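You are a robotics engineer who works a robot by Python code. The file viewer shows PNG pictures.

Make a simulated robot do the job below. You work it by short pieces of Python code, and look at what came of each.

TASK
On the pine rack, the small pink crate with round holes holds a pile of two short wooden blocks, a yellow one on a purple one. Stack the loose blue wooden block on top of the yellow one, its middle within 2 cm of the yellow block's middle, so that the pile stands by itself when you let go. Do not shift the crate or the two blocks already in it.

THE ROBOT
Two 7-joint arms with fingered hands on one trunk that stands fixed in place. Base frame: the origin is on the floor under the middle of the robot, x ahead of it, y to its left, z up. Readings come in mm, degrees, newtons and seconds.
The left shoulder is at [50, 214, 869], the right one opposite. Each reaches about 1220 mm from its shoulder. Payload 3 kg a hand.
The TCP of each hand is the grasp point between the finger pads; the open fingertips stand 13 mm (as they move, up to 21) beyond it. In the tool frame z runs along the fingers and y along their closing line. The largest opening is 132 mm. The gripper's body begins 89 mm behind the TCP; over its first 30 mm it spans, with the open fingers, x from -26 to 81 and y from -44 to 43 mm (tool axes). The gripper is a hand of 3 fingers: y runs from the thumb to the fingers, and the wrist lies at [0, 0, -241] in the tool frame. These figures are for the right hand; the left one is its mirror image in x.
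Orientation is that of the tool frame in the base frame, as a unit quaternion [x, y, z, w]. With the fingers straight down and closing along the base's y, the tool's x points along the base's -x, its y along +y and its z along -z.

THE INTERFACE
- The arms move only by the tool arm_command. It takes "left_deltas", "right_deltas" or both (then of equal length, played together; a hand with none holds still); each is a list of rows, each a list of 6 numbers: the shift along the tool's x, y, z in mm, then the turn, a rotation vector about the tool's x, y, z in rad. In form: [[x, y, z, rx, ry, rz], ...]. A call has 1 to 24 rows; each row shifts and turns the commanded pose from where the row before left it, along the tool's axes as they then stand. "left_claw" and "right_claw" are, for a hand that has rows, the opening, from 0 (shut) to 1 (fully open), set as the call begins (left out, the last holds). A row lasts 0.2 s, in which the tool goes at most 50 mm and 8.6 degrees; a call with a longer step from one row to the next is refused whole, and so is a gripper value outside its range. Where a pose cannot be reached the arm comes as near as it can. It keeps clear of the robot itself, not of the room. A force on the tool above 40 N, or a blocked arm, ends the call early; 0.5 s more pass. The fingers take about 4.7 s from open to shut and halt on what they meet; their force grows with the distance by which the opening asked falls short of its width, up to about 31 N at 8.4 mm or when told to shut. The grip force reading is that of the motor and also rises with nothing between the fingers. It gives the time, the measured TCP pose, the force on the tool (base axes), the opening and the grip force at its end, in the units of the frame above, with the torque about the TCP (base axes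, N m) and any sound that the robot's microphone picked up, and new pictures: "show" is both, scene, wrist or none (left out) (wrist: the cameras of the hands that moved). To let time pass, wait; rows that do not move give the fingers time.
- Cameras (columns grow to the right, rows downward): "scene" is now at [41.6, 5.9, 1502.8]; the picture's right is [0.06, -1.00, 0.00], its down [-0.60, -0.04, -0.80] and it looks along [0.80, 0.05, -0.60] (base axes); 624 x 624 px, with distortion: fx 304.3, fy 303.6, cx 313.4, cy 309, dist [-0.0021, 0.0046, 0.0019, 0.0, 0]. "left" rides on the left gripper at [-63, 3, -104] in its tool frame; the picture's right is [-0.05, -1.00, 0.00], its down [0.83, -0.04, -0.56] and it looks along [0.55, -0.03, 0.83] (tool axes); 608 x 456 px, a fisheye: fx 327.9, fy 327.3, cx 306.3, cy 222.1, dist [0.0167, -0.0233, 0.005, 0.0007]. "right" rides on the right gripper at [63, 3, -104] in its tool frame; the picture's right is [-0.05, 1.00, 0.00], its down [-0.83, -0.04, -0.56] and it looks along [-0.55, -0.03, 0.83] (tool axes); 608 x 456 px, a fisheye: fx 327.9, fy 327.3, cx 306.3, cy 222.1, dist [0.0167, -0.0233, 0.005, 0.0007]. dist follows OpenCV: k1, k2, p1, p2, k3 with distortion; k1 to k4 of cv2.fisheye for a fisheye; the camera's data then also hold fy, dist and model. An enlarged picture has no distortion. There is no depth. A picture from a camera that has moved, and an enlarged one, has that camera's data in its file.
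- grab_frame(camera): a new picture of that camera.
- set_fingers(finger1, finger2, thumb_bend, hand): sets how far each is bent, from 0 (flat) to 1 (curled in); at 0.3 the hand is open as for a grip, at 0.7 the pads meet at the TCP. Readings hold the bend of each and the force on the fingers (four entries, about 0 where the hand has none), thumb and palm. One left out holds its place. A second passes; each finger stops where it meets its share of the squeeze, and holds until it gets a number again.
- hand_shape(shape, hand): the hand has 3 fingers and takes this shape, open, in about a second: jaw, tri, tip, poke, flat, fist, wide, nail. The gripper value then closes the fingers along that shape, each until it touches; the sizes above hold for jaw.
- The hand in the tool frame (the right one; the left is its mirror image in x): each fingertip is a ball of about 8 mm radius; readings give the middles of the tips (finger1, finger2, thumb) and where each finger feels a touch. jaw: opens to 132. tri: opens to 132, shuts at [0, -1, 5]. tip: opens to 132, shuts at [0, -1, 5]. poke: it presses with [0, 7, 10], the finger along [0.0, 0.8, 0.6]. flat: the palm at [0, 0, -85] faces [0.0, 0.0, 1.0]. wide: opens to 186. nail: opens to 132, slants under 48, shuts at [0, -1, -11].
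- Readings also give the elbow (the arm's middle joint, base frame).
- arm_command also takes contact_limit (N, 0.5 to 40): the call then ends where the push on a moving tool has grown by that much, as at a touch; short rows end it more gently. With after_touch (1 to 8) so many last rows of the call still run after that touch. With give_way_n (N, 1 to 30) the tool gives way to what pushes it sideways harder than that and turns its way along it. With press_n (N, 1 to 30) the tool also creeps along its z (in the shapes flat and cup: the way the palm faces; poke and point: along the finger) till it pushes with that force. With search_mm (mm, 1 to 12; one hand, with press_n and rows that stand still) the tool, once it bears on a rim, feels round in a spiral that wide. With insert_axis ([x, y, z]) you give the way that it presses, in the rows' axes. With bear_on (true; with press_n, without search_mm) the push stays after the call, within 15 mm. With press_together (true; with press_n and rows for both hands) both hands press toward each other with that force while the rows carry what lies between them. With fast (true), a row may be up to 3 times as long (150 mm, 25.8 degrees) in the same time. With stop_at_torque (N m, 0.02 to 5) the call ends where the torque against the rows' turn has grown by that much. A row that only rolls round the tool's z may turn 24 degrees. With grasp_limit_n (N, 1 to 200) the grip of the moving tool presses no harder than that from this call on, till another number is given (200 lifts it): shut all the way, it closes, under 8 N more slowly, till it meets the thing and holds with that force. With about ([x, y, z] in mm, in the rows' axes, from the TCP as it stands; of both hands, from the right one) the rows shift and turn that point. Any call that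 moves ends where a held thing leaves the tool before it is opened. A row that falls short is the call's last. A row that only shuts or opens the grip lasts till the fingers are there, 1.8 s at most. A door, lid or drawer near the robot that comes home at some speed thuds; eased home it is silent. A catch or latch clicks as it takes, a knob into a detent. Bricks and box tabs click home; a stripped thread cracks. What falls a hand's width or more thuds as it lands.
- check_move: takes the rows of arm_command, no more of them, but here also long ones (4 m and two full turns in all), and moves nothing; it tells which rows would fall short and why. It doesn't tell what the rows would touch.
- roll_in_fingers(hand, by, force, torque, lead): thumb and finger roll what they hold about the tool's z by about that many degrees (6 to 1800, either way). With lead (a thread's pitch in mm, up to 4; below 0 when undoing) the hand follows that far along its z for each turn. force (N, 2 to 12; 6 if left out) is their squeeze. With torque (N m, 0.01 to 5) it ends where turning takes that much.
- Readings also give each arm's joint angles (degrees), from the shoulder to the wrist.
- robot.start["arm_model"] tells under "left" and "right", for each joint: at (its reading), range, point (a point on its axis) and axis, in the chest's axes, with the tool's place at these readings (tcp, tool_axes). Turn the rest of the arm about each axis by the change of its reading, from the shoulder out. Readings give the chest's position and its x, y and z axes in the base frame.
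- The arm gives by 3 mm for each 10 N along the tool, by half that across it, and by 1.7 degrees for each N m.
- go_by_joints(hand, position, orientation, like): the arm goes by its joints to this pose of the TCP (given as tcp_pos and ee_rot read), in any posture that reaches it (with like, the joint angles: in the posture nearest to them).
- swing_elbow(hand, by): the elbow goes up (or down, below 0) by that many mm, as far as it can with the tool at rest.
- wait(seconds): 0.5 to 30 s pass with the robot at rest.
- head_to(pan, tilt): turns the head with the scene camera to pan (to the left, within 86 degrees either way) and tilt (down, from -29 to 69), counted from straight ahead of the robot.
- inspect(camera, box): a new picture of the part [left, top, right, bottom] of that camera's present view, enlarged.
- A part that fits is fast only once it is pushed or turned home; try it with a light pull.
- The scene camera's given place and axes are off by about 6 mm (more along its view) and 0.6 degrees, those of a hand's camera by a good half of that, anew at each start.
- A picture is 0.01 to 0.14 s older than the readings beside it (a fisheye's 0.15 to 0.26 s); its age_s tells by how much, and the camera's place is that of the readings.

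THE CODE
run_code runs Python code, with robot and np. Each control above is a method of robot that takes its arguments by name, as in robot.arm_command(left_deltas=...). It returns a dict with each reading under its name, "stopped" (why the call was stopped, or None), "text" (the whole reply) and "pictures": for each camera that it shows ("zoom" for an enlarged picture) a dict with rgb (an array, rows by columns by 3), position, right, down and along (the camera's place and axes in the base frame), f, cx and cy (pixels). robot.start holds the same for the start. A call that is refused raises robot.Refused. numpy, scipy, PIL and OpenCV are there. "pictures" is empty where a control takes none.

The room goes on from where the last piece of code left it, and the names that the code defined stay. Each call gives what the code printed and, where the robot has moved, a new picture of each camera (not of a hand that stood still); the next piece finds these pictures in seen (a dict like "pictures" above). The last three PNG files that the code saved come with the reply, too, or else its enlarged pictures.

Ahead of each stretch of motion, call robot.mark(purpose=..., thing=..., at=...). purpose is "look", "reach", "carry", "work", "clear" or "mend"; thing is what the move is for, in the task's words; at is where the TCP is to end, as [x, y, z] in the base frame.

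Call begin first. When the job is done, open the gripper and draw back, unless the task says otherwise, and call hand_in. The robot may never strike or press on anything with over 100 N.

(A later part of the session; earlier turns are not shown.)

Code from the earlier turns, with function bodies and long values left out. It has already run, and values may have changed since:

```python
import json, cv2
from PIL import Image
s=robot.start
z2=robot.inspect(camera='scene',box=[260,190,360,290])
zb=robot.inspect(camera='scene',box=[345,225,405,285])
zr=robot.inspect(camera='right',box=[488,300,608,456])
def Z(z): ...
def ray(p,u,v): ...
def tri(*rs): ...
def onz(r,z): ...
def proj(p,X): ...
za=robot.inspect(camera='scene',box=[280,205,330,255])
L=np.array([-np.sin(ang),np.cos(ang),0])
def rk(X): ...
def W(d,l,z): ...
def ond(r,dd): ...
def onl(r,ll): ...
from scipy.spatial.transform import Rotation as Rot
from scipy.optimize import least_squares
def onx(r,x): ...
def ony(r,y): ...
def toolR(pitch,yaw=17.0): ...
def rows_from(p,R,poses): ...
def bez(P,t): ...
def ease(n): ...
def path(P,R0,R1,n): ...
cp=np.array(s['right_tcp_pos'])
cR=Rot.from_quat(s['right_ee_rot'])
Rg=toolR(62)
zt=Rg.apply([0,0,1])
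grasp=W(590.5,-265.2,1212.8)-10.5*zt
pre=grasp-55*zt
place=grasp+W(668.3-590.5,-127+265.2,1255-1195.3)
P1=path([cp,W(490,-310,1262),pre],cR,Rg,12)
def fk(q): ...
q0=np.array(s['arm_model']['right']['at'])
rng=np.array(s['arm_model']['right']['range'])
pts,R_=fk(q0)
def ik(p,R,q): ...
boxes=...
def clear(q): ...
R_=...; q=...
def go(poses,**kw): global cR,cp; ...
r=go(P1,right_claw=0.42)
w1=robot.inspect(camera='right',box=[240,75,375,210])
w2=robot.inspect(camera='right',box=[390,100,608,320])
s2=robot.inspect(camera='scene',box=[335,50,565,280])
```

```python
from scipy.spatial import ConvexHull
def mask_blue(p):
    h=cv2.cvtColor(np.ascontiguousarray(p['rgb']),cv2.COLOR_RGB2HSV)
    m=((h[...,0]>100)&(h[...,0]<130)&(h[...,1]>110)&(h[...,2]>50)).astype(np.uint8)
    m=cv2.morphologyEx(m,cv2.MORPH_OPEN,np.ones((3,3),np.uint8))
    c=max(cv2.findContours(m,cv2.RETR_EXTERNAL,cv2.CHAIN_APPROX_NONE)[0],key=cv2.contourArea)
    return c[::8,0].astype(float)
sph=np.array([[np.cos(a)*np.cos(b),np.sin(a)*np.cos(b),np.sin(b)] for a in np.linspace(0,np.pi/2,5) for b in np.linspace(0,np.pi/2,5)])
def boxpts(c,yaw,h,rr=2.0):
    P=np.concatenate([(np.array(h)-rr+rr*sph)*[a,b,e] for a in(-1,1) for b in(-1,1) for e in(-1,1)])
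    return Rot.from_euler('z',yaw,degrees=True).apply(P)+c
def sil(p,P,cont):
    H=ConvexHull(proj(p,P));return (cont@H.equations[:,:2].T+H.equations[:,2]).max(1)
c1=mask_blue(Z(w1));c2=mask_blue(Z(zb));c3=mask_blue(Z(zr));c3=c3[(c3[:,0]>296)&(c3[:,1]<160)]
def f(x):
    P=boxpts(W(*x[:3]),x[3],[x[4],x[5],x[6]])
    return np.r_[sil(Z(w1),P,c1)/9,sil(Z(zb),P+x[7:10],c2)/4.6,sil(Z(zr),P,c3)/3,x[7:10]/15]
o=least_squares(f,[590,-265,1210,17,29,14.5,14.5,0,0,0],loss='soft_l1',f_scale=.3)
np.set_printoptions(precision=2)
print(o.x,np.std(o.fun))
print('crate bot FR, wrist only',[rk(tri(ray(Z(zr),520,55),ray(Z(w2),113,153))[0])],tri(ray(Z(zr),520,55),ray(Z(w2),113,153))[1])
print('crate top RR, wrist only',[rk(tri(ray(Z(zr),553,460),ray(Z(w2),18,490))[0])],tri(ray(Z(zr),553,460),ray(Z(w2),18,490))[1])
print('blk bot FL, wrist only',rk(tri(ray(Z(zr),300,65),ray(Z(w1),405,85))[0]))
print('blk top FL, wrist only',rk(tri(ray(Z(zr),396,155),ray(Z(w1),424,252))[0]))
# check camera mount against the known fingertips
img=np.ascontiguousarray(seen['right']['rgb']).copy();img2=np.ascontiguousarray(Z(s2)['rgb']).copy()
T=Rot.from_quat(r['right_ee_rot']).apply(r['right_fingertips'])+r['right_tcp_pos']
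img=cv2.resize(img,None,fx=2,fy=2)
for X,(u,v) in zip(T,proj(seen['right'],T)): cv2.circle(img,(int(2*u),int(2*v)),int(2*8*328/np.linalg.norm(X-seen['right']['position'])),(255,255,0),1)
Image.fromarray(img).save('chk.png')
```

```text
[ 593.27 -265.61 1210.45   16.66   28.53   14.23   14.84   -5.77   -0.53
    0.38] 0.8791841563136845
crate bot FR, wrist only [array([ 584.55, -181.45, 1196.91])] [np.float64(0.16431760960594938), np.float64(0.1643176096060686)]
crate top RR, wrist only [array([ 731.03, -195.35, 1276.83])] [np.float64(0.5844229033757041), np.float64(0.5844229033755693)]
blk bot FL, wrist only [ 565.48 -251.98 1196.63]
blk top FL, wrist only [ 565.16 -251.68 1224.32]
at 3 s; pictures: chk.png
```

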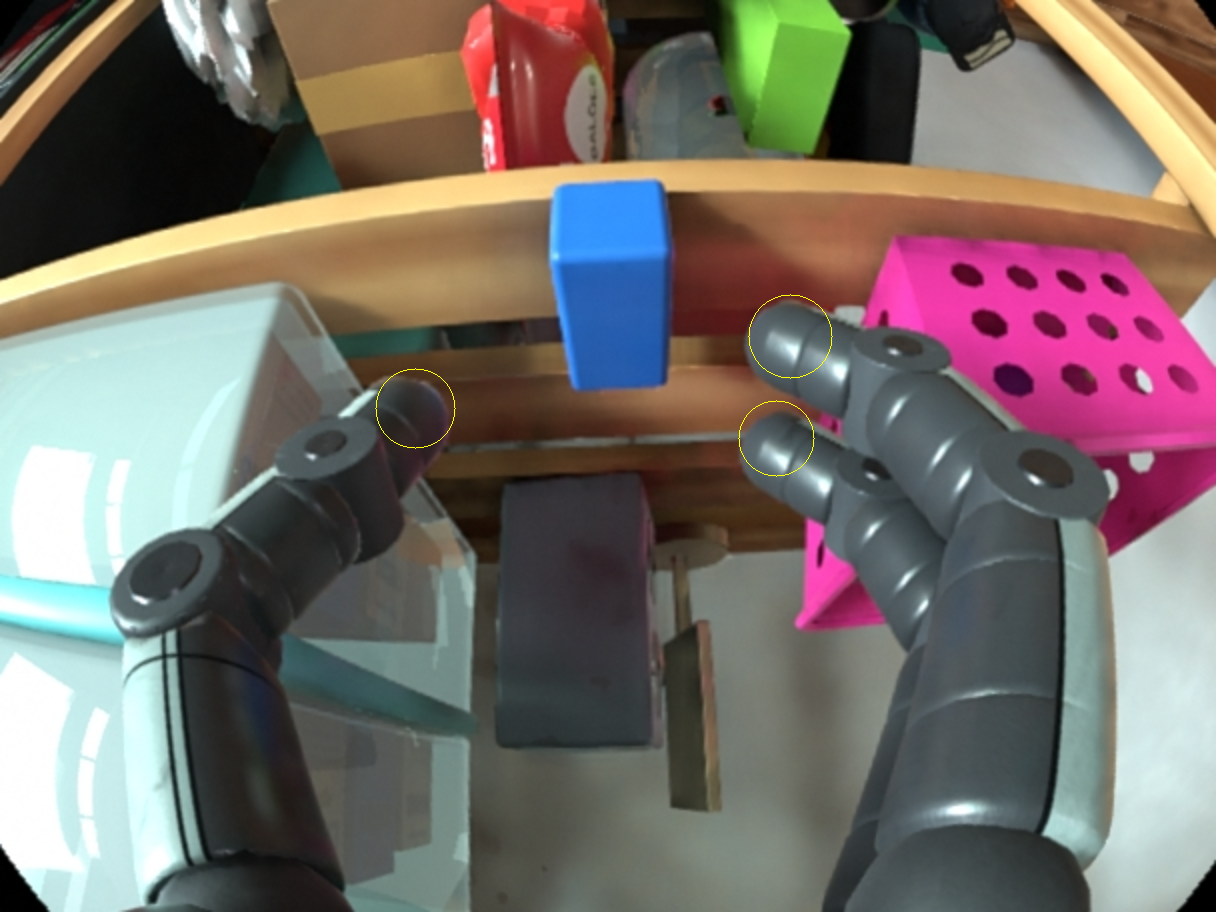

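```python
Rm=Rot.from_quat(r['right_ee_rot']);pm=np.array(r['right_tcp_pos'])
def tool_on_x(u,v,x):
    o,d=ray(seen['right'],u,v);o=Rm.inv().apply(o-pm);d=Rm.inv().apply(d)
    return o+d*(x-o[0])/d[0]
for n,(u,v,x) in dict(k1=(523,234,22),k1out=(555,245,22),k2=(451,172,21),k2out=(475,178,21),prox=(556,400,16),t1=(81,286,11),t1out=(56,298,11),t2=(162,222,10),t2out=(138,230,10)).items():
    print(n,tool_on_x(u,v,x))
print('rim FR',rk(onz(ray(Z(z2),526,246),1277)),'rim FL',rk(onz(ray(Z(z2),112,284),1277)))
print('rim FL wrist',rk(onz(ray(Z(w2),608,338),1277)),rk(onz(ray(Z(w2),350,346),1277)))
```

```text
k1 [ 22.    51.41 -53.15]
k1out [ 22.    58.09 -58.  ]
k2 [ 21.    46.2  -19.47]
k2out [ 21.    52.56 -23.58]
prox [ 16.    42.4  -89.46]
t1 [ 11.   -56.86 -53.94]
t1out [ 11.   -63.33 -59.08]
t2 [ 10.   -43.34 -23.16]
t2out [ 10.   -50.57 -27.13]
rim FR [ 573.98 -194.49 1277.  ] rim FL [ 574.48  -65.61 1277.  ]
rim FL wrist [ 575.46  -86.17 1277.  ] [ 574.22 -148.05 1277.  ]
at 3 s; pictures: none, as the robot has not moved
```

```python
Rg=toolR(62,16.8);zt=Rg.apply([0,0,1])
grasp=W(592.7,-264.8,1212.5)-4.6*zt
robot.mark(purpose='reach',thing='blue wooden block',at=[float(v) for v in grasp])
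r=go(path([cp,grasp],cR,Rg,6),right_claw=0.35,contact_limit=6)
w3=robot.inspect(camera='right',box=[190,100,410,320])
```

```text
stopped None cmd [ 590.54 -264.79 1216.56] meas [ 591.33 -267.16 1216.  ] rot err [ 0.09 -0.07 -0.3 ]
clock: 5.9
right_tcp_pos: [643.6, -82.6, 1216.0]
right_ee_rot: [-0.144, 0.959, 0.034, 0.24]
right_contact_force: [0.2, 0.3, -0.7]
right_wrist_torque: [-0.02, 0.01, -0.01]
right_gripper_width: 46.3
right_gripper_force: 0.0
right_shape: jaw
right_bend: [0.56, 0.56, 0.56]
right_finger forces: [0.1, 0.0, 0.0, 0.0, 0.1, 0.1]
right_fingertips: [[11.8, 31.6, 5.0], [-12.8, 31.1, 4.8], [-0.1, -32.0, 3.7]]
right_joint angles: [-13.9, 3.9, 1.7, 17.6, -1.4, 23.3, -94.5]
right_elbow: [267.6, -175.9, 1476.4]
right joints allow a turn about the tool's z of: [290.0, -90.0]
at 6 s; pictures: scene, right, 022_zoom.png
```

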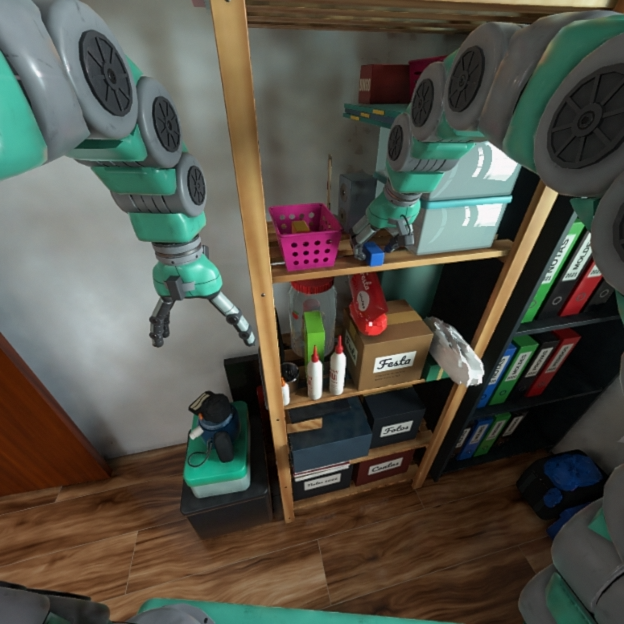

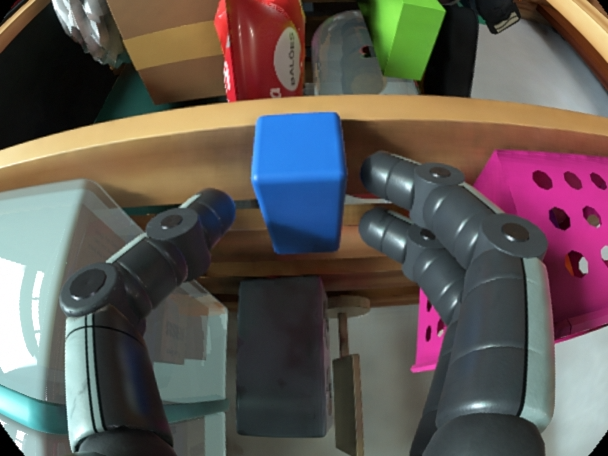

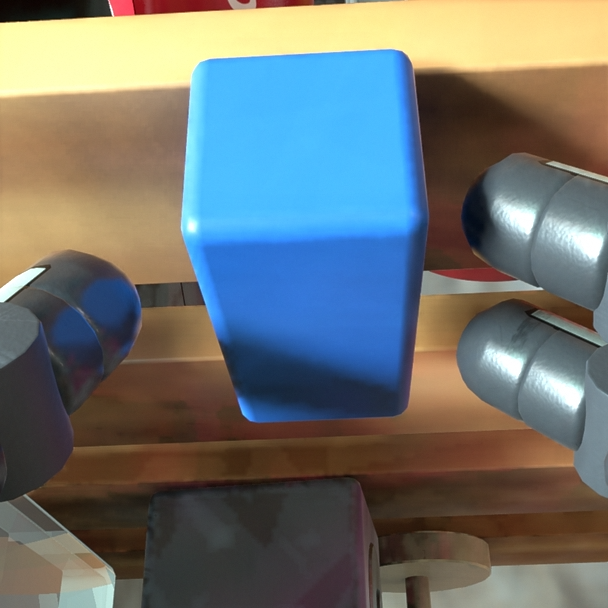

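```python
c4=mask_blue(Z(w3))
def f(x):
    P=boxpts(W(*x[:3]),x[3],[x[4],x[5],x[6]])
    return np.r_[sil(Z(w1),P,c1)/9,sil(Z(w3),P,c4)/8,sil(Z(zb),P+x[7:10],c2)/4.6,sil(Z(zr),P,c3)/3,x[7:10]/15]
o=least_squares(f,o.x,loss='cauchy',f_scale=.3);print(o.x,np.median(np.abs(o.fun)))
T=Rot.from_quat(r['right_ee_rot']).apply(r['right_fingertips'])+r['right_tcp_pos']
print([rk(t) for t in T])
s3=robot.inspect(camera='scene',box=[330,195,420,285])
s4=robot.inspect(camera='scene',box=[330,90,470,230])
```

```text
[ 593.59 -265.67 1210.22   16.95   29.01   14.36   14.49  -10.22    0.55
    2.77] 0.1815654787939151
[array([ 583.26, -235.6 , 1205.91]), array([ 604.87, -236.05, 1217.67]), array([ 593.17, -299.17, 1212.91])]
at 6 s; pictures: 024_zoom.png, 025_zoom.png
```

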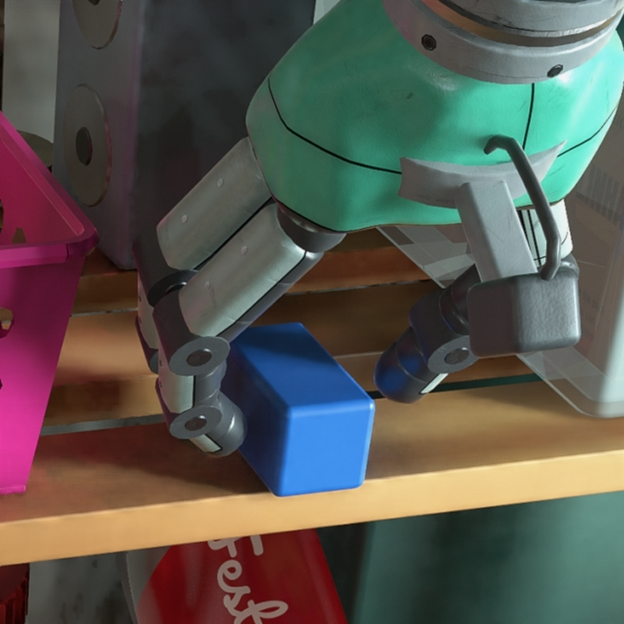

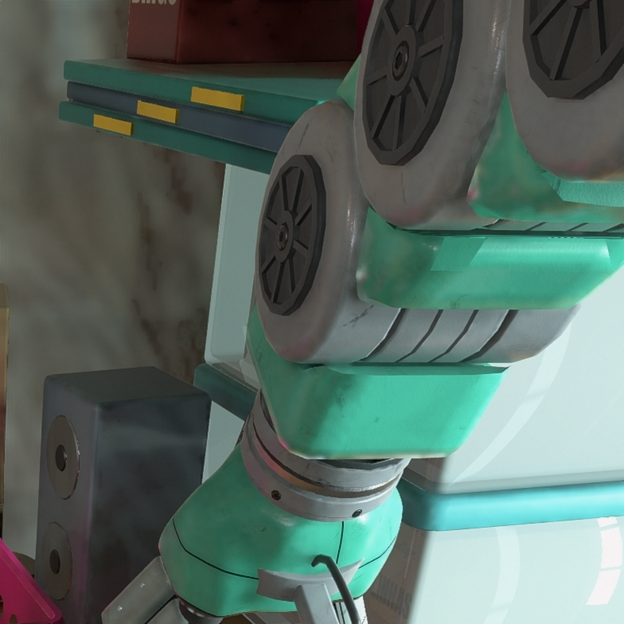

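```python
g2=cp+1.5*L
robot.mark(purpose='reach',thing='blue wooden block',at=[float(v) for v in g2])
r=go([(g2,cR)]*6,right_claw=0.0,grasp_limit_n=12)
w4=robot.inspect(camera='right',box=[190,100,410,320])
```

```text
stopped None cmd [ 590.54 -263.29 1216.56] meas [ 590.36 -263.83 1216.9 ] rot err [ 0.09 -0.07 -0.3 ]
clock: 7.4
right_tcp_pos: [641.7, -79.7, 1216.9]
right_ee_rot: [-0.144, 0.959, 0.034, 0.24]
right_contact_force: [0.7, -0.4, -0.2]
right_mean force: [-0.04, -0.12, 0.01]
right_wrist_torque: [0.02, 0.0, 0.02]
right_gripper_width: 27.1
right_gripper_force: 12.2
right_shape: jaw
right_bend: [0.62, 0.62, 0.63]
right_finger forces: [5.3, 5.4, 0.0, 0.0, 10.7, 0.0]
right_fingertips: [[12.0, 21.8, 5.3], [-12.0, 22.4, 5.6], [0.5, -20.4, 3.5]]
right_touch: [[11.6, 15.1, 4.7], [-10.5, 15.7, 4.9], [0.4, -14.8, 3.6]]
right_joint angles: [-14.0, 3.8, 1.6, 17.6, -1.3, 23.3, -94.3]
right_elbow: [269.1, -175.0, 1477.8]
right joints allow a turn about the tool's z of: [290.0, -90.0]
at 7 s; pictures: scene, right, 027_zoom.png
```

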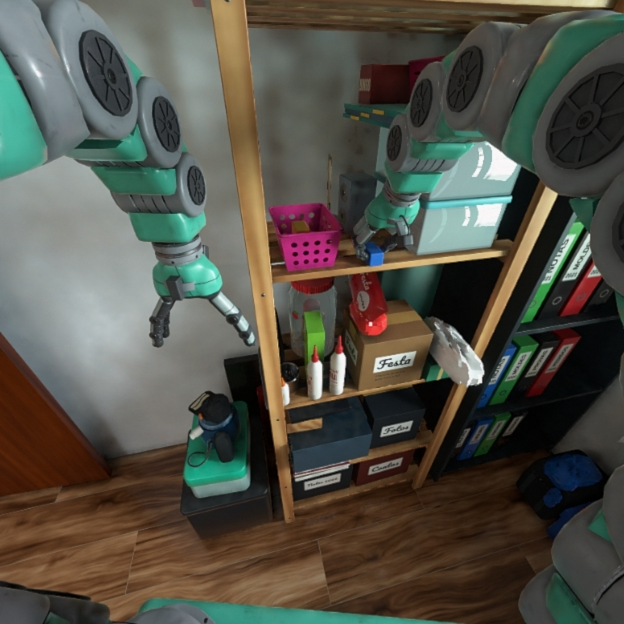

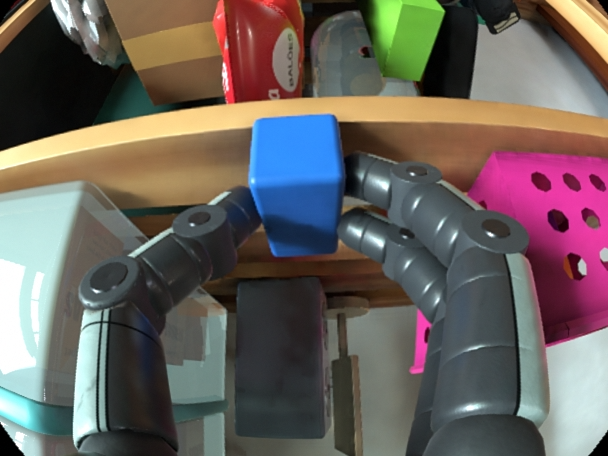

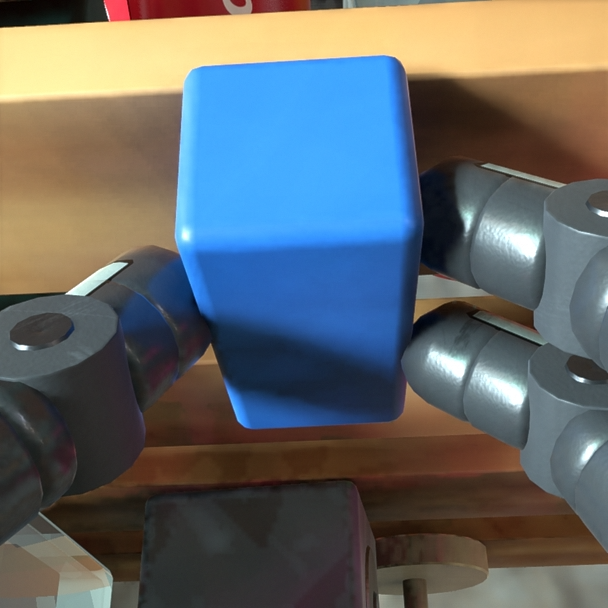

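```python
c5=mask_blue(Z(w4))
H=o.x[4:7].copy()
def f(x): return sil(Z(w4),boxpts(W(x[0],x[1],o.x[2]),x[2],H),c5)/8
o2=least_squares(f,[593.6,-264,17],loss='cauchy',f_scale=.3)
pm=np.array(r['right_tcp_pos']);Rm=Rot.from_quat(r['right_ee_rot'])
off=W(o2.x[0],o2.x[1],o.x[2])-pm;off_t=Rm.inv().apply(off);Rb_t=Rm.inv()*Rot.from_euler('z',o2.x[2],degrees=True)
print(o2.x,'offset',rk(off))
walls=[([573,-196,1195],[740,-184,1279]),([573,-76,1195],[740,-64,1279]),([573,-196,1195],[586,-64,1279]),([727,-196,1195],[740,-64,1279])]
bp=np.array([[a,b,c] for a in np.linspace(-29,29,9) for b in np.linspace(-14.5,14.5,5) for c in(-14.5,14.5)])
def crate_clear(p,R,held=True,extra=0):
    S_=[([x,y+extra*k,z],rr) for x in(-12,12) for y,z,rr,k in((22,5,8,1),(37,-17,11,.8),(47,-52,13,.4))]+[([0,-y-extra*k,z],rr) for y,z,rr,k in((22,4,8,1),(37,-20,11,.8),(52,-53,13,.4))]+[([63,3,-104],28),([0,0,-110],45)]
    X=[(rk(p+R.apply(c)),rr) for c,rr in S_]
    if held: X+=[(rk(p+off)+b,0) for b in bp]
    return round(min(np.linalg.norm(x-np.clip(x,a,b))-rr for x,rr in X for a,b in walls))
boxes['folder']=([550,-600,1438],[860,-264,1470])
hover=W(667,-127,1296)
P2=path([cp,W(588,-263,1265),W(522,-272,1290),W(525,-235,1340),W(560,-135,1322),W(645,-125,1328),hover],cR,cR,20)
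q=np.array(r['right_joint angles'])
for p_,R_ in P2:
    q,e=ik(p_,R_,q);print(rk(p_),round(e,1),round(q[5]),clear(q),'crate',crate_clear(p_,R_))
print(robot.check_move(right_deltas=rows_from(cp,cR,P2))['text'])
```

```text
[ 591.68 -264.7    17.63] offset [ 1.32 -0.87 -6.68]
[ 589.76 -263.31 1222.85] 0.0 24 {'upper': 130, 'post': 172, 'rail': 222, 'folder': 21, 'lefth': 224} crate 7
[ 587.41 -263.43 1231.16] 0.0 24 {'upper': 125, 'post': 172, 'rail': 219, 'folder': 19, 'lefth': 224} crate 8
[ 582.97 -263.5  1240.94] 0.0 25 {'upper': 121, 'post': 172, 'rail': 217, 'folder': 19, 'lefth': 225} crate 12
[ 576.47 -263.05 1251.75] 0.0 26 {'upper': 116, 'post': 172, 'rail': 215, 'folder': 19, 'lefth': 225} crate 19
[ 568.6  -261.37 1263.22] 0.0 26 {'upper': 112, 'post': 171, 'rail': 212, 'folder': 21, 'lefth': 223} crate 18
[ 560.52 -257.58 1274.93] 0.0 27 {'upper': 110, 'post': 168, 'rail': 208, 'folder': 23, 'lefth': 220} crate 20
[ 553.67 -250.89 1286.37] 0.0 28 {'upper': 108, 'post': 163, 'rail': 203, 'folder': 24, 'lefth': 214} crate 26
[ 549.47 -240.81 1296.96] 0.0 28 {'upper': 105, 'post': 154, 'rail': 194, 'folder': 26, 'lefth': 205} crate 24
[ 549.   -227.39 1306.1 ] 0.0 29 {'upper': 101, 'post': 141, 'rail': 181, 'folder': 28, 'lefth': 192} crate 19
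[ 552.9  -211.3  1313.29] 0.0 30 {'upper': 94, 'post': 124, 'rail': 164, 'folder': 32, 'lefth': 176} crate 13
[ 561.2  -193.75 1318.25] 0.0 30 {'upper': 85, 'post': 105, 'rail': 144, 'folder': 40, 'lefth': 158} crate 18
[ 573.38 -176.28 1320.95] 0.0 31 {'upper': 73, 'post': 86, 'rail': 123, 'folder': 49, 'lefth': 141} crate 21
[ 588.4  -160.43 1321.56] 0.0 32 {'upper': 59, 'post': 69, 'rail': 102, 'folder': 61, 'lefth': 125} crate 21
[ 604.87 -147.41 1320.4 ] 0.0 32 {'upper': 47, 'post': 56, 'rail': 83, 'folder': 72, 'lefth': 112} crate 20
[ 621.28 -137.84 1317.81] 0.0 33 {'upper': 37, 'post': 47, 'rail': 68, 'folder': 81, 'lefth': 102} crate 19
[ 636.18 -131.69 1314.13] 0.0 33 {'upper': 30, 'post': 40, 'rail': 57, 'folder': 88, 'lefth': 96} crate 26
[ 648.49 -128.4  1309.65] 0.0 34 {'upper': 28, 'post': 37, 'rail': 52, 'folder': 91, 'lefth': 94} crate 29
[ 657.63 -127.08 1304.77] 0.0 34 {'upper': 28, 'post': 36, 'rail': 51, 'folder': 92, 'lefth': 93} crate 25
[ 663.63 -126.84 1300.  ] 0.0 34 {'upper': 29, 'post': 35, 'rail': 52, 'folder': 92, 'lefth': 94} crate 22
[ 667. -127. 1296.] 0.0 33 {'upper': 31, 'post': 36, 'rail': 54, 'folder': 92, 'lefth': 94} crate 19
every row is in reach
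right fingertips at the last pose, as now bent (base frame): [[660.0, 91.0, 1286.0], [681.0, 98.0, 1297.0], [682.0, 54.0, 1293.0]]
at 7 s; pictures: scene
```

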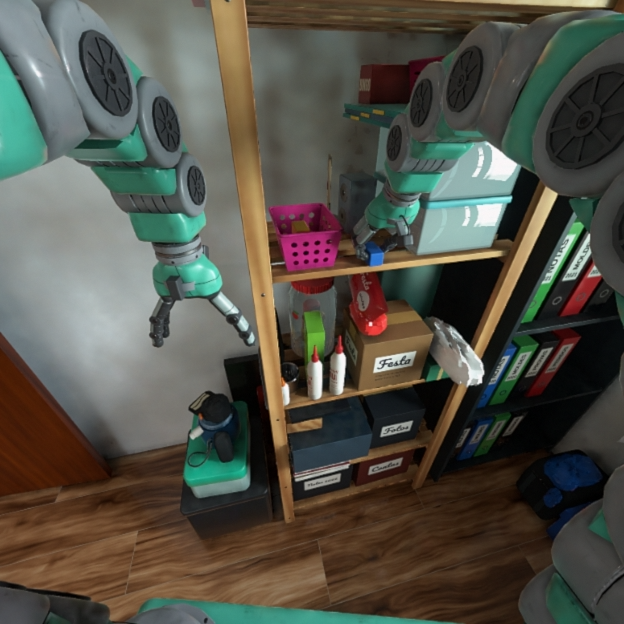

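```python
P2=path([cp,W(588,-265,1265),W(522,-275,1300),W(525,-240,1348),W(560,-135,1320),W(645,-125,1324),hover],cR,cR,20)
print([crate_clear(*x) for x in P2])
robot.mark(purpose='carry',thing='blue wooden block',at=[float(v) for v in hover])
r=go(P2)
w5=robot.inspect(camera='right',box=[190,20,410,240])
s5=robot.inspect(camera='scene',box=[265,185,350,270])
```

```text
[8, 8, 13, 20, 20, 24, 30, 29, 23, 18, 21, 22, 22, 20, 18, 26, 28, 25, 22, 19]
stopped None cmd [ 667. -127. 1296.] meas [ 667.66 -128.31 1294.3 ] rot err [ 0.11  0.07 -0.17]
clock: 11.9
right_tcp_pos: [676.0, 72.5, 1294.3]
right_ee_rot: [-0.143, 0.96, 0.034, 0.239]
right_contact_force: [0.4, 0.3, -0.4]
right_wrist_torque: [0.0, -0.01, 0.04]
right_gripper_width: 24.8
right_gripper_force: 11.8
right_shape: jaw
right_bend: [0.62, 0.62, 0.64]
right_finger forces: [5.2, 5.2, 0.0, 0.0, 10.5, 0.0]
right_fingertips: [[12.0, 21.8, 5.3], [-12.0, 22.4, 5.6], [0.5, -20.4, 3.5]]
right_touch: [[11.5, 16.1, 5.1], [-11.3, 15.7, 5.0], [0.5, -14.3, 4.2]]
right_joint angles: [-18.7, 11.0, -3.8, 4.8, 2.8, 33.3, -81.5]
right_elbow: [337.9, -64.5, 1456.9]
right joints allow a turn about the tool's z of: [250.0, -90.0]
at 12 s; pictures: scene, right, 032_zoom.png, 033_zoom.png
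```

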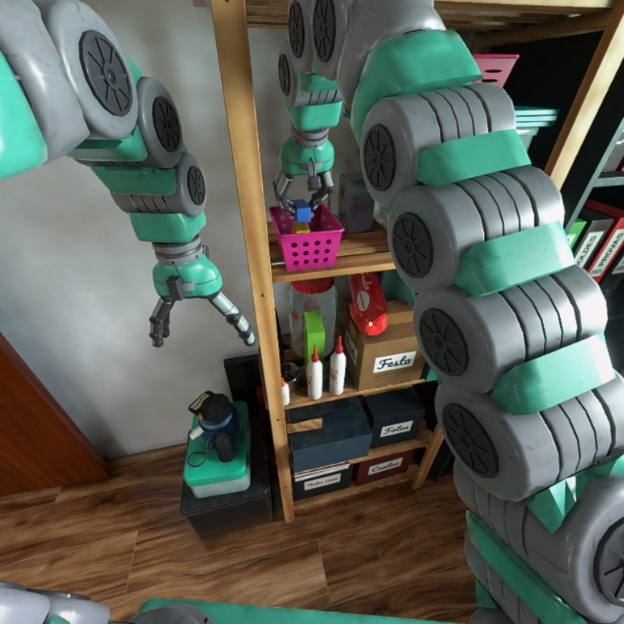

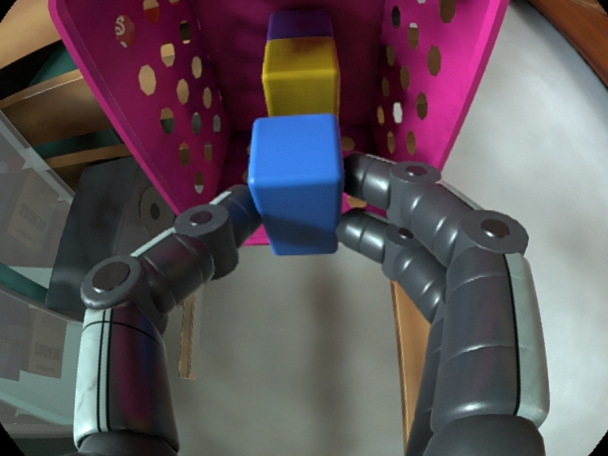

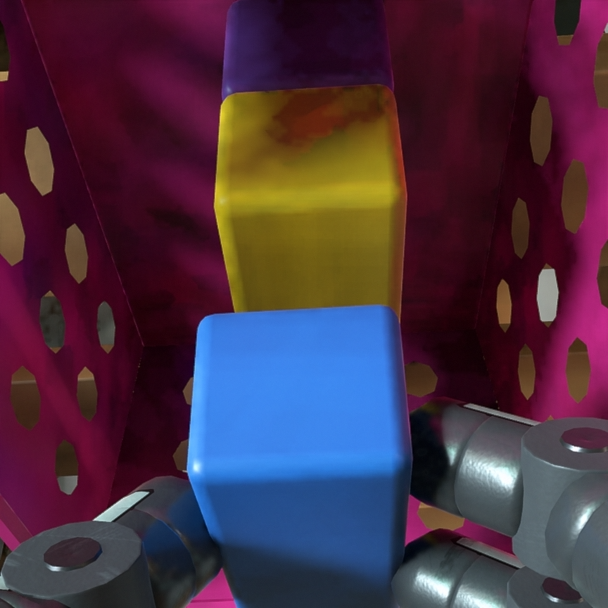

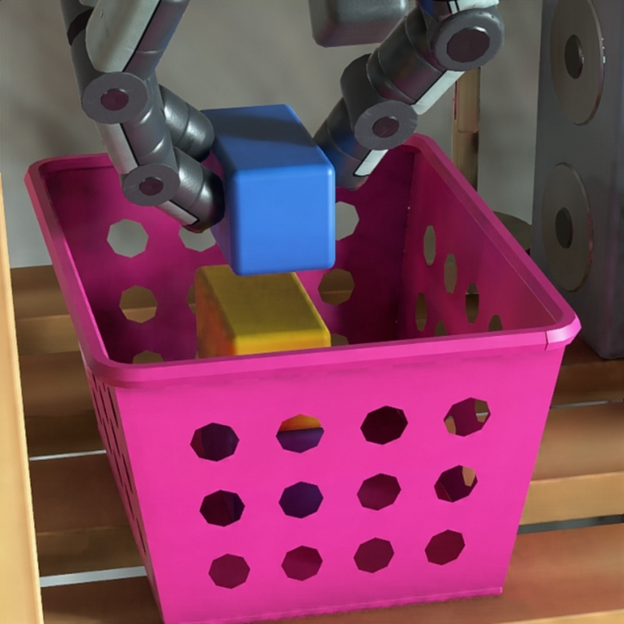

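```python
def mask_yel(p):
    h=cv2.cvtColor(np.ascontiguousarray(p['rgb']),cv2.COLOR_RGB2HSV)
    m=((h[...,0]>3)&(h[...,0]<35)&(h[...,1]>110)&(h[...,2]>40)).astype(np.uint8)
    m[:,:185]=0;m[:,420:]=0;m[400:]=0
    m=cv2.morphologyEx(m,cv2.MORPH_OPEN,np.ones((3,3),np.uint8))
    c=max(cv2.findContours(m,cv2.RETR_EXTERNAL,cv2.CHAIN_APPROX_NONE)[0],key=cv2.contourArea)
    return c[::6,0].astype(float)
bw=mask_blue(Z(w5));bw=bw[bw[:,1]<530]
bs=mask_blue(Z(s5));bs=bs[bs[:,0]>226]
yw=mask_yel(Z(w5));yw=yw[yw[:,1]<300]
ys=mask_yel(Z(s5));ys=ys[(ys[:,1]<342)&~((ys[:,0]>228)&(ys[:,0]<298))]
def f(x):
    B=boxpts(W(*x[:3]),x[3],H);Y=boxpts(W(*x[4:7]),x[7],H)
    return np.r_[sil(Z(w5),B,bw)/7,sil(Z(s5),B+x[8:11],bs)/3.5,sil(Z(w5),Y,yw)/6,sil(Z(s5),Y+x[8:11],ys)/3.5,x[8:11]/30]
o3=least_squares(f,[669,-129,1287.6,17.5,670,-127,1241,17,-6,0,1],loss='soft_l1',f_scale=.3)
print(o3.x,np.median(np.abs(o3.fun)))
print('yellow front top corners',rk(tri(ray(Z(w5),402,190),ray(Z(s5),236,335))[0]),rk(tri(ray(Z(w5),220,200),ray(Z(s5),328,328))[0]))
print('blue front top corners',rk(tri(ray(Z(w5),406,455),ray(Z(s5),235,170))[0]),rk(tri(ray(Z(w5),193,466),ray(Z(s5),333,166))[0]))
ims=[]
for p,sh in((Z(w5),0),(Z(s5),o3.x[8:11])):
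    im=np.ascontiguousarray(p['rgb']).copy()
    for c,y in((o3.x[:3],o3.x[3]),(o3.x[4:7],o3.x[7])):
        uv=proj(p,boxpts(W(*c),y,H)+sh);cv2.polylines(im,[uv[ConvexHull(uv).vertices].round().astype(np.int32)],True,(255,255,255),1)
    ims.append(im[:608,:608])
Image.fromarray(np.hstack(ims)).save('fit.png')
```

```text
[ 667.41 -134.22 1288.95    7.63  662.67 -127.19 1244.6    18.52    2.35
    1.91   -2.36] 0.1709997049799566
yellow front top corners [ 634.   -113.39 1258.18] [ 633.77 -140.   1258.13]
blue front top corners [ 638.51 -115.67 1302.75] [ 637.31 -142.27 1302.93]
at 12 s; pictures: fit.png
```

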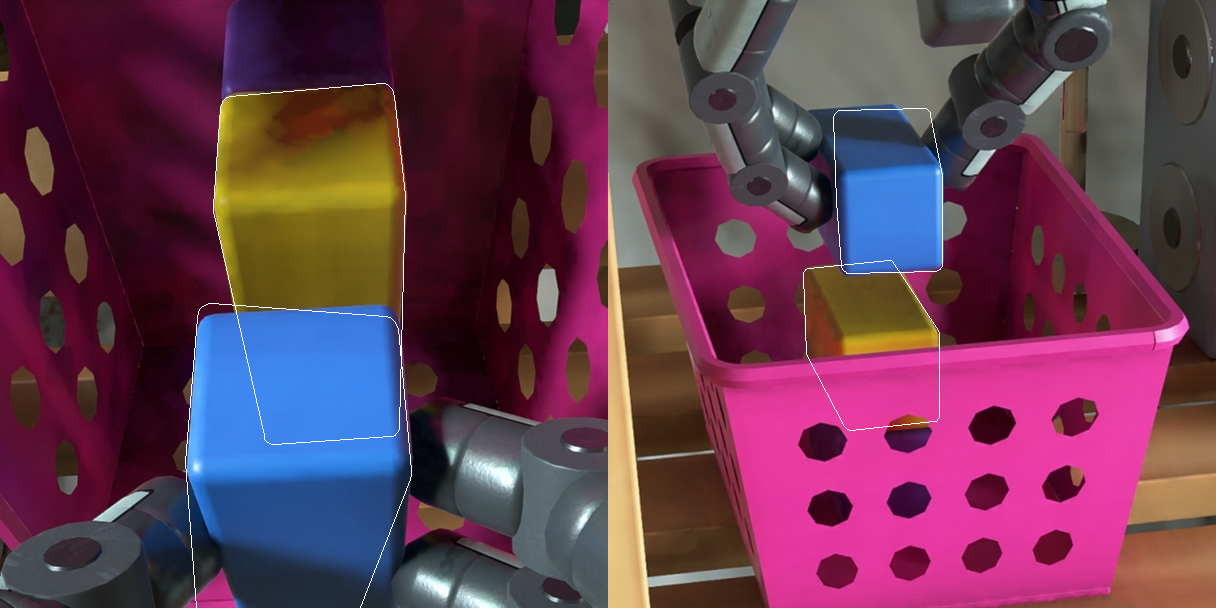

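```python
base=cp.copy()
steps=[(.3,2),(.7,4.5),(1,7),(1,9.5),(1,11.5),(1,13),(1,14),(1,15),(1,15.8),(1,16.6),(1,17.4),(1,18.2),(1,19),(1,19.8),(1,20.6)]
P3=[(base+W(-4*k,2.3*k,-dz),cR) for k,dz in steps]
robot.mark(purpose='carry',thing='blue wooden block',at=[float(v) for v in base+W(-4,2.3,-16.5)])
r=go(P3,contact_limit=2.0)
w6=robot.inspect(camera='right',box=[190,30,410,250])
s6=robot.inspect(camera='scene',box=[265,185,350,270])
```

```text
stopped stopped in row 12 (right hand): the force on the tool changed by as much as was asked; the commanded pose now lies on the row's line, as far along as the tool got cmd [ 663.  -124.7 1275.4] meas [ 662.71 -125.34 1280.1 ] rot err [ 0.08  0.07 -0.28]
clock: 14.7
right_tcp_pos: [670.4, 73.9, 1280.1]
right_ee_rot: [-0.144, 0.96, 0.034, 0.239]
right_contact_force: [-0.7, 0.8, 0.8]
right_wrist_torque: [0.02, 0.0, 0.02]
right_gripper_width: 24.8
right_gripper_force: 12.0
right_shape: jaw
right_bend: [0.62, 0.62, 0.64]
right_finger forces: [5.4, 5.4, 0.1, 0.0, 10.7, 0.0]
right_fingertips: [[12.0, 21.8, 5.3], [-12.0, 22.4, 5.6], [0.5, -20.4, 3.5]]
right_touch: [[12.8, 16.4, 4.5], [-12.1, 15.4, 5.2], [0.2, -14.3, 3.6]]
right_joint angles: [-18.9, 10.0, -4.0, 6.9, 3.2, 31.4, -81.4]
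right_elbow: [327.4, -68.5, 1459.0]
right joints allow a turn about the tool's z of: [250.0, -90.0]
stopped in row 12 (right hand): the force on the tool changed by as much as was asked; the commanded pose now lies on the row's line, as far along as the tool got
at 15 s; pictures: scene, right, 036_zoom.png, 037_zoom.png
```

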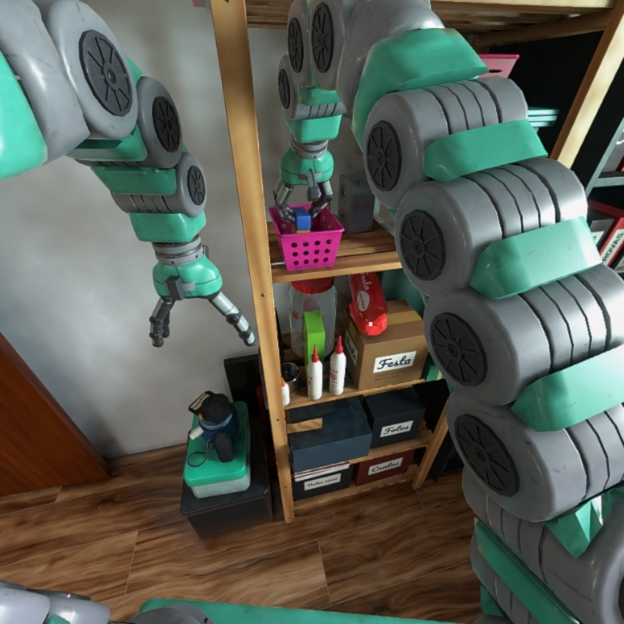

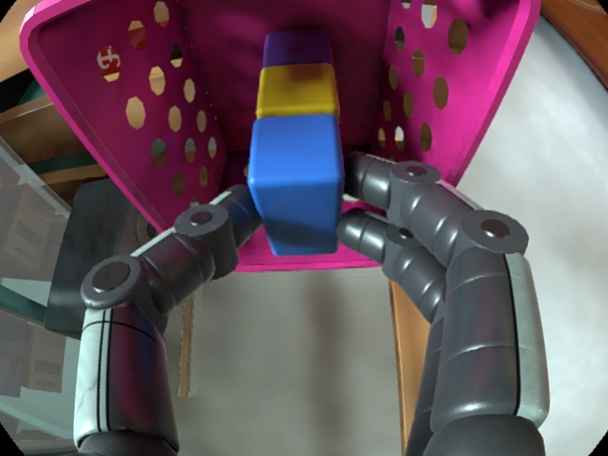

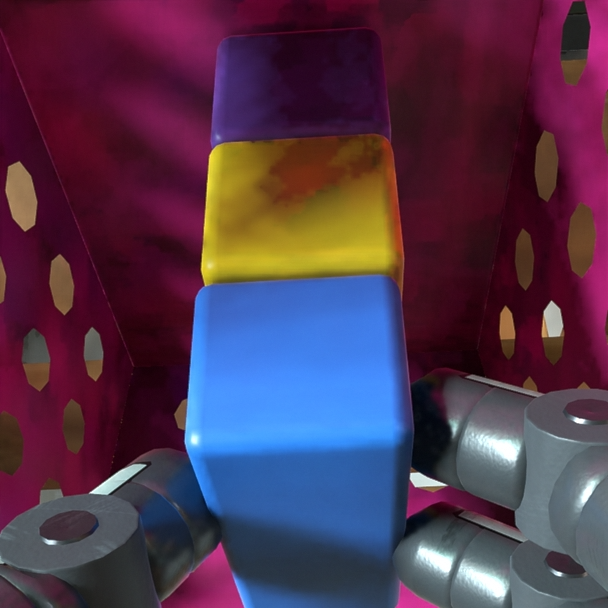

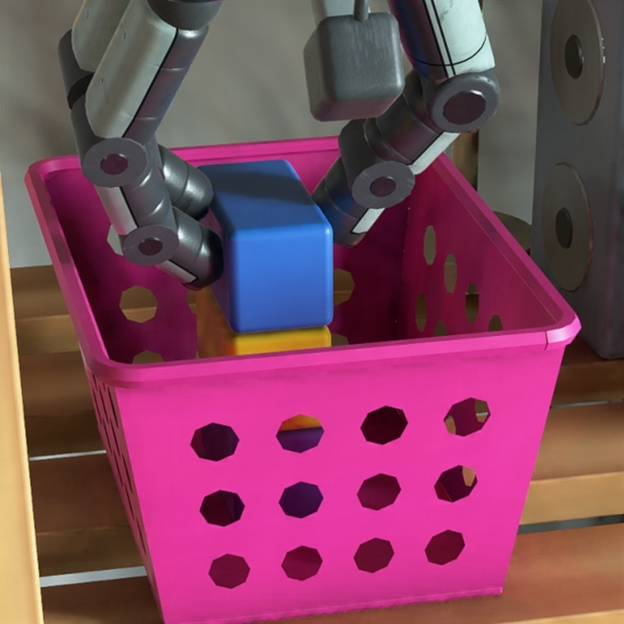

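```python
print('crate clearance when open',crate_clear(cp,cR,False,12))
robot.mark(purpose='clear',thing='blue wooden block',at=[float(v) for v in cp])
r=go([(cp,cR)]*5,right_claw=0.39)
out=W(500,-165,1335)
P4=path([cp,W(645,-125,1312),W(610,-124,1335),W(555,-135,1337),out],cR,cR,12)
q=np.array(r['right_joint angles'])
for p_,R_ in P4:
    q,e=ik(p_,R_,q);print(rk(p_),round(e,1),round(q[5]),clear(q),'crate',crate_clear(p_,R_,False,12))
print(robot.check_move(right_deltas=rows_from(cp,cR,P4))['text'])
```

```text
crate clearance when open 0
stopped None cmd [ 662.71 -125.34 1280.1 ] meas [ 662.81 -125.36 1280.1 ] rot err [0. 0. 0.]
clock: 16.9
right_tcp_pos: [670.5, 73.9, 1280.1]
right_ee_rot: [-0.144, 0.96, 0.034, 0.239]
right_contact_force: [-0.1, -1.4, 0.7]
right_mean force: [-0.05, 0.14, 0.12]
right_wrist_torque: [0.0, -0.01, -0.01]
right_gripper_width: 51.1
right_gripper_force: 0.0
right_shape: jaw
right_bend: [0.54, 0.55, 0.54]
right_finger forces: [0.0, 0.1, 0.1, 0.0, 0.1, 0.1]
right_fingertips: [[11.7, 33.4, 4.6], [-12.2, 33.1, 4.4], [0.2, -34.9, 4.5]]
right_joint angles: [-18.9, 10.0, -4.0, 6.9, 3.2, 31.4, -81.4]
right_elbow: [327.4, -68.5, 1459.0]
right joints allow a turn about the tool's z of: [250.0, -90.0]
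[ 659.56 -125.28 1285.36] 0.0 32 {'upper': 43, 'post': 34, 'rail': 60, 'folder': 94, 'lefth': 91} crate 5
[ 653.98 -125.21 1293.03] 0.0 32 {'upper': 39, 'post': 34, 'rail': 57, 'folder': 94, 'lefth': 91} crate 8
[ 645.57 -125.27 1302.03] 0.0 33 {'upper': 36, 'post': 34, 'rail': 54, 'folder': 94, 'lefth': 90} crate 12
[ 633.97 -125.77 1311.22] 0.0 33 {'upper': 34, 'post': 34, 'rail': 54, 'folder': 94, 'lefth': 90} crate 19
[ 619.14 -127.09 1319.57] 0.0 33 {'upper': 36, 'post': 36, 'rail': 59, 'folder': 92, 'lefth': 91} crate 27
[ 601.42 -129.65 1326.32] 0.0 33 {'upper': 46, 'post': 38, 'rail': 69, 'folder': 90, 'lefth': 94} crate 30
[ 581.64 -133.73 1331.1 ] 0.0 33 {'upper': 60, 'post': 43, 'rail': 83, 'folder': 88, 'lefth': 98} crate 34
[ 561.04 -139.36 1333.94] 0.0 32 {'upper': 77, 'post': 52, 'rail': 100, 'folder': 86, 'lefth': 104} crate 41
[ 541.08 -146.19 1335.23] 0.0 32 {'upper': 94, 'post': 66, 'rail': 117, 'folder': 86, 'lefth': 110} crate 52
[ 523.33 -153.48 1335.5 ] 0.0 31 {'upper': 110, 'post': 81, 'rail': 134, 'folder': 87, 'lefth': 118} crate 60
[ 509.22 -160.16 1335.29] 0.0 31 {'upper': 122, 'post': 95, 'rail': 148, 'folder': 90, 'lefth': 124} crate 69
[ 500. -165. 1335.] 0.0 31 {'upper': 131, 'post': 104, 'rail': 158, 'folder': 92, 'lefth': 129} crate 75
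every row is in reach
right fingertips at the last pose, as now bent (base frame): [[508.0, 18.0, 1325.0], [529.0, 24.0, 1337.0], [538.0, -45.0, 1332.0]]
at 17 s; pictures: scene, right
```

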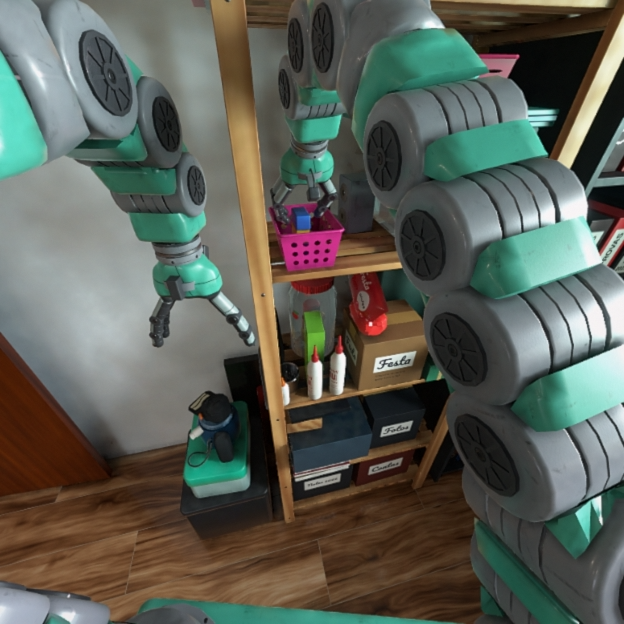

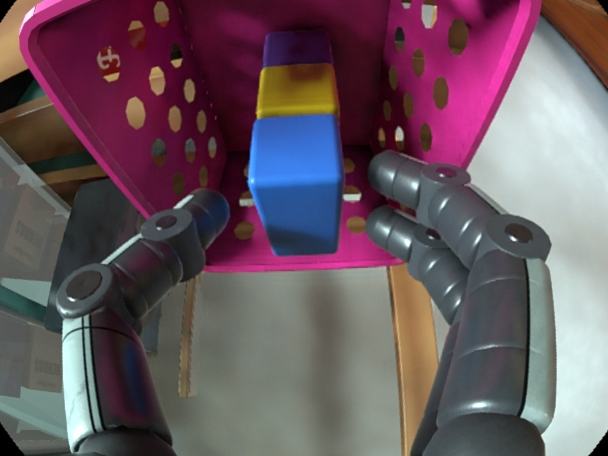

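```python
out=W(495,-185,1335)
P4=path([cp,W(647,-127,1314),W(610,-128,1336),W(555,-150,1337),out],cR,cR,12)
print([crate_clear(p_,R_,False,12) for p_,R_ in P4])
chk=robot.check_move(right_deltas=rows_from(cp,cR,P4))['text'];print(chk)
assert 'every row' in chk
robot.mark(purpose='clear',thing='blue wooden block',at=[float(v) for v in out])
r=go(P4)
s7=robot.inspect(camera='scene',box=[260,190,360,290])
w7=robot.inspect(camera='right',box=[270,100,520,350])
Image.fromarray(np.hstack([Z(z2)['rgb'],Z(s7)['rgb']])).save('before_after.png')
Image.fromarray(Z(w7)['rgb'][::-1,::-1]).save('wrist_after.png')
```

```text
[5, 9, 14, 22, 30, 31, 35, 42, 53, 62, 72, 79]
every row is in reach
right fingertips at the last pose, as now bent (base frame): [[509.0, -2.0, 1325.0], [530.0, 3.0, 1336.0], [539.0, -65.0, 1332.0]]
stopped None cmd [ 495. -185. 1335.] meas [ 493.85 -184.45 1334.8 ] rot err [-0.04 -0.38  0.11]
clock: 19.8
right_tcp_pos: [526.2, -32.0, 1334.8]
right_ee_rot: [-0.143, 0.959, 0.035, 0.242]
right_contact_force: [-0.1, 0.9, -0.1]
right_wrist_torque: [0.01, -0.01, -0.03]
right_gripper_width: 51.1
right_gripper_force: 0.1
right_shape: jaw
right_bend: [0.54, 0.55, 0.54]
right_finger forces: [0.1, 0.1, 0.1, 0.0, 0.1, 0.0]
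right_fingertips: [[11.7, 33.4, 4.6], [-12.2, 33.1, 4.4], [0.2, -34.9, 4.5]]
right_joint angles: [-18.2, 0.9, -1.8, 14.6, 2.4, 30.3, -87.2]
right_elbow: [172.1, -157.9, 1522.8]
right joints allow a turn about the tool's z of: [280.0, -100.0]
at 20 s; pictures: scene, right, before_after.png, wrist_after.png
```

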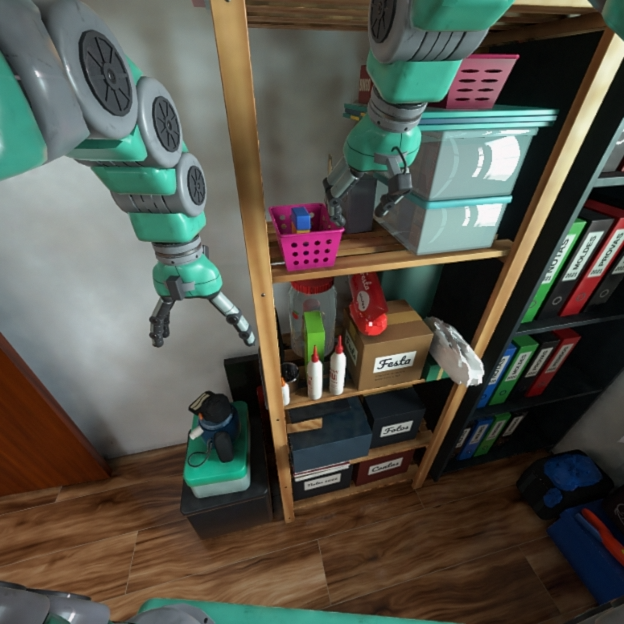

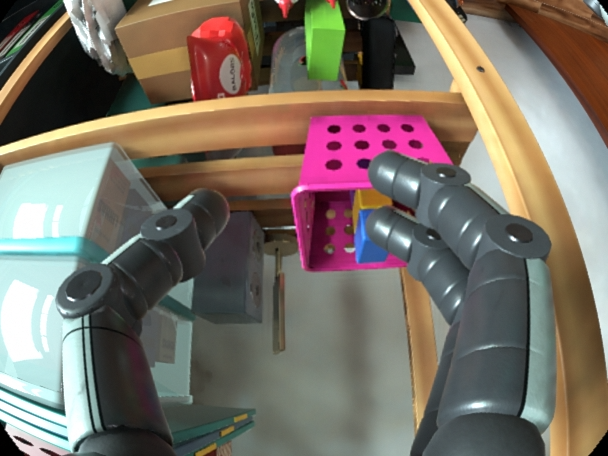

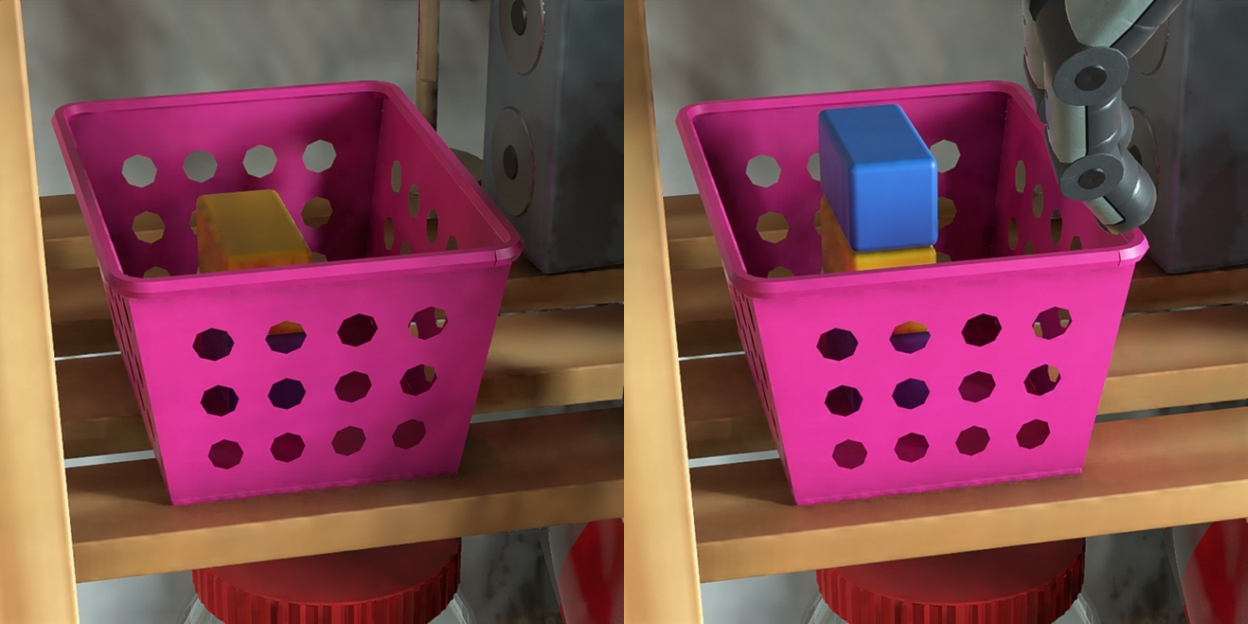

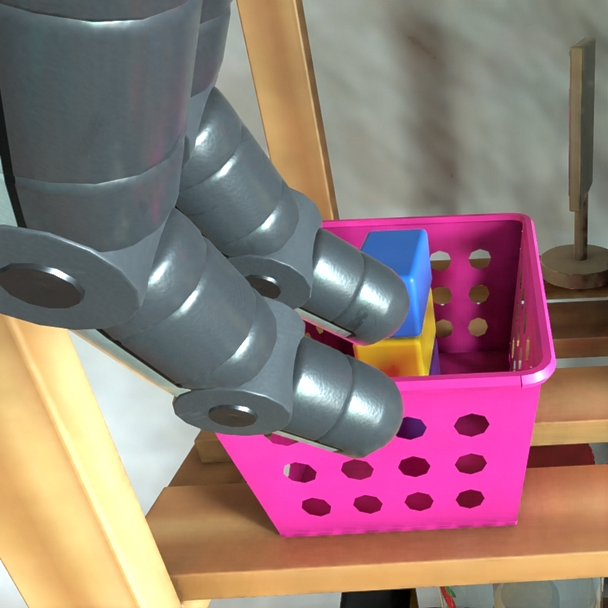

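```python
yb=np.mean([onz(ray(Z(za),u,v),1258.3) for u,v in[(146,204),(303,191),(373,314),(212,326)]],0)
bb=np.mean([onz(ray(Z(s7),u-624,v),1287.3) for u,v in[(820,110),(899,104),(936,160),(853,164)]],0)
print('yellow',yb,'blue',bb,'horizontal offset mm',np.linalg.norm((bb-yb)[:2]))
print('front corners, hand camera:',rk(onz(ray(Z(w6),200,286),1259)),rk(onz(ray(Z(w6),398,276),1259)),'| yellow',rk(onz(ray(Z(w6),205,270),1258)),rk(onz(ray(Z(w6),400,260),1258)))
```

```text
yellow [ 667.79   73.11 1258.3 ] blue [ 672.85   73.27 1287.3 ] horizontal offset mm 5.061149031003801
front corners, hand camera: [ 636.92 -141.14 1259.  ] [ 636.92 -112.81 1259.  ] | yellow [ 634.96 -140.12 1258.  ] [ 634.96 -112.54 1258.  ]
at 20 s; pictures: none, as the robot has not moved
```

Request:
hand_in()

```text
Handed in.
```

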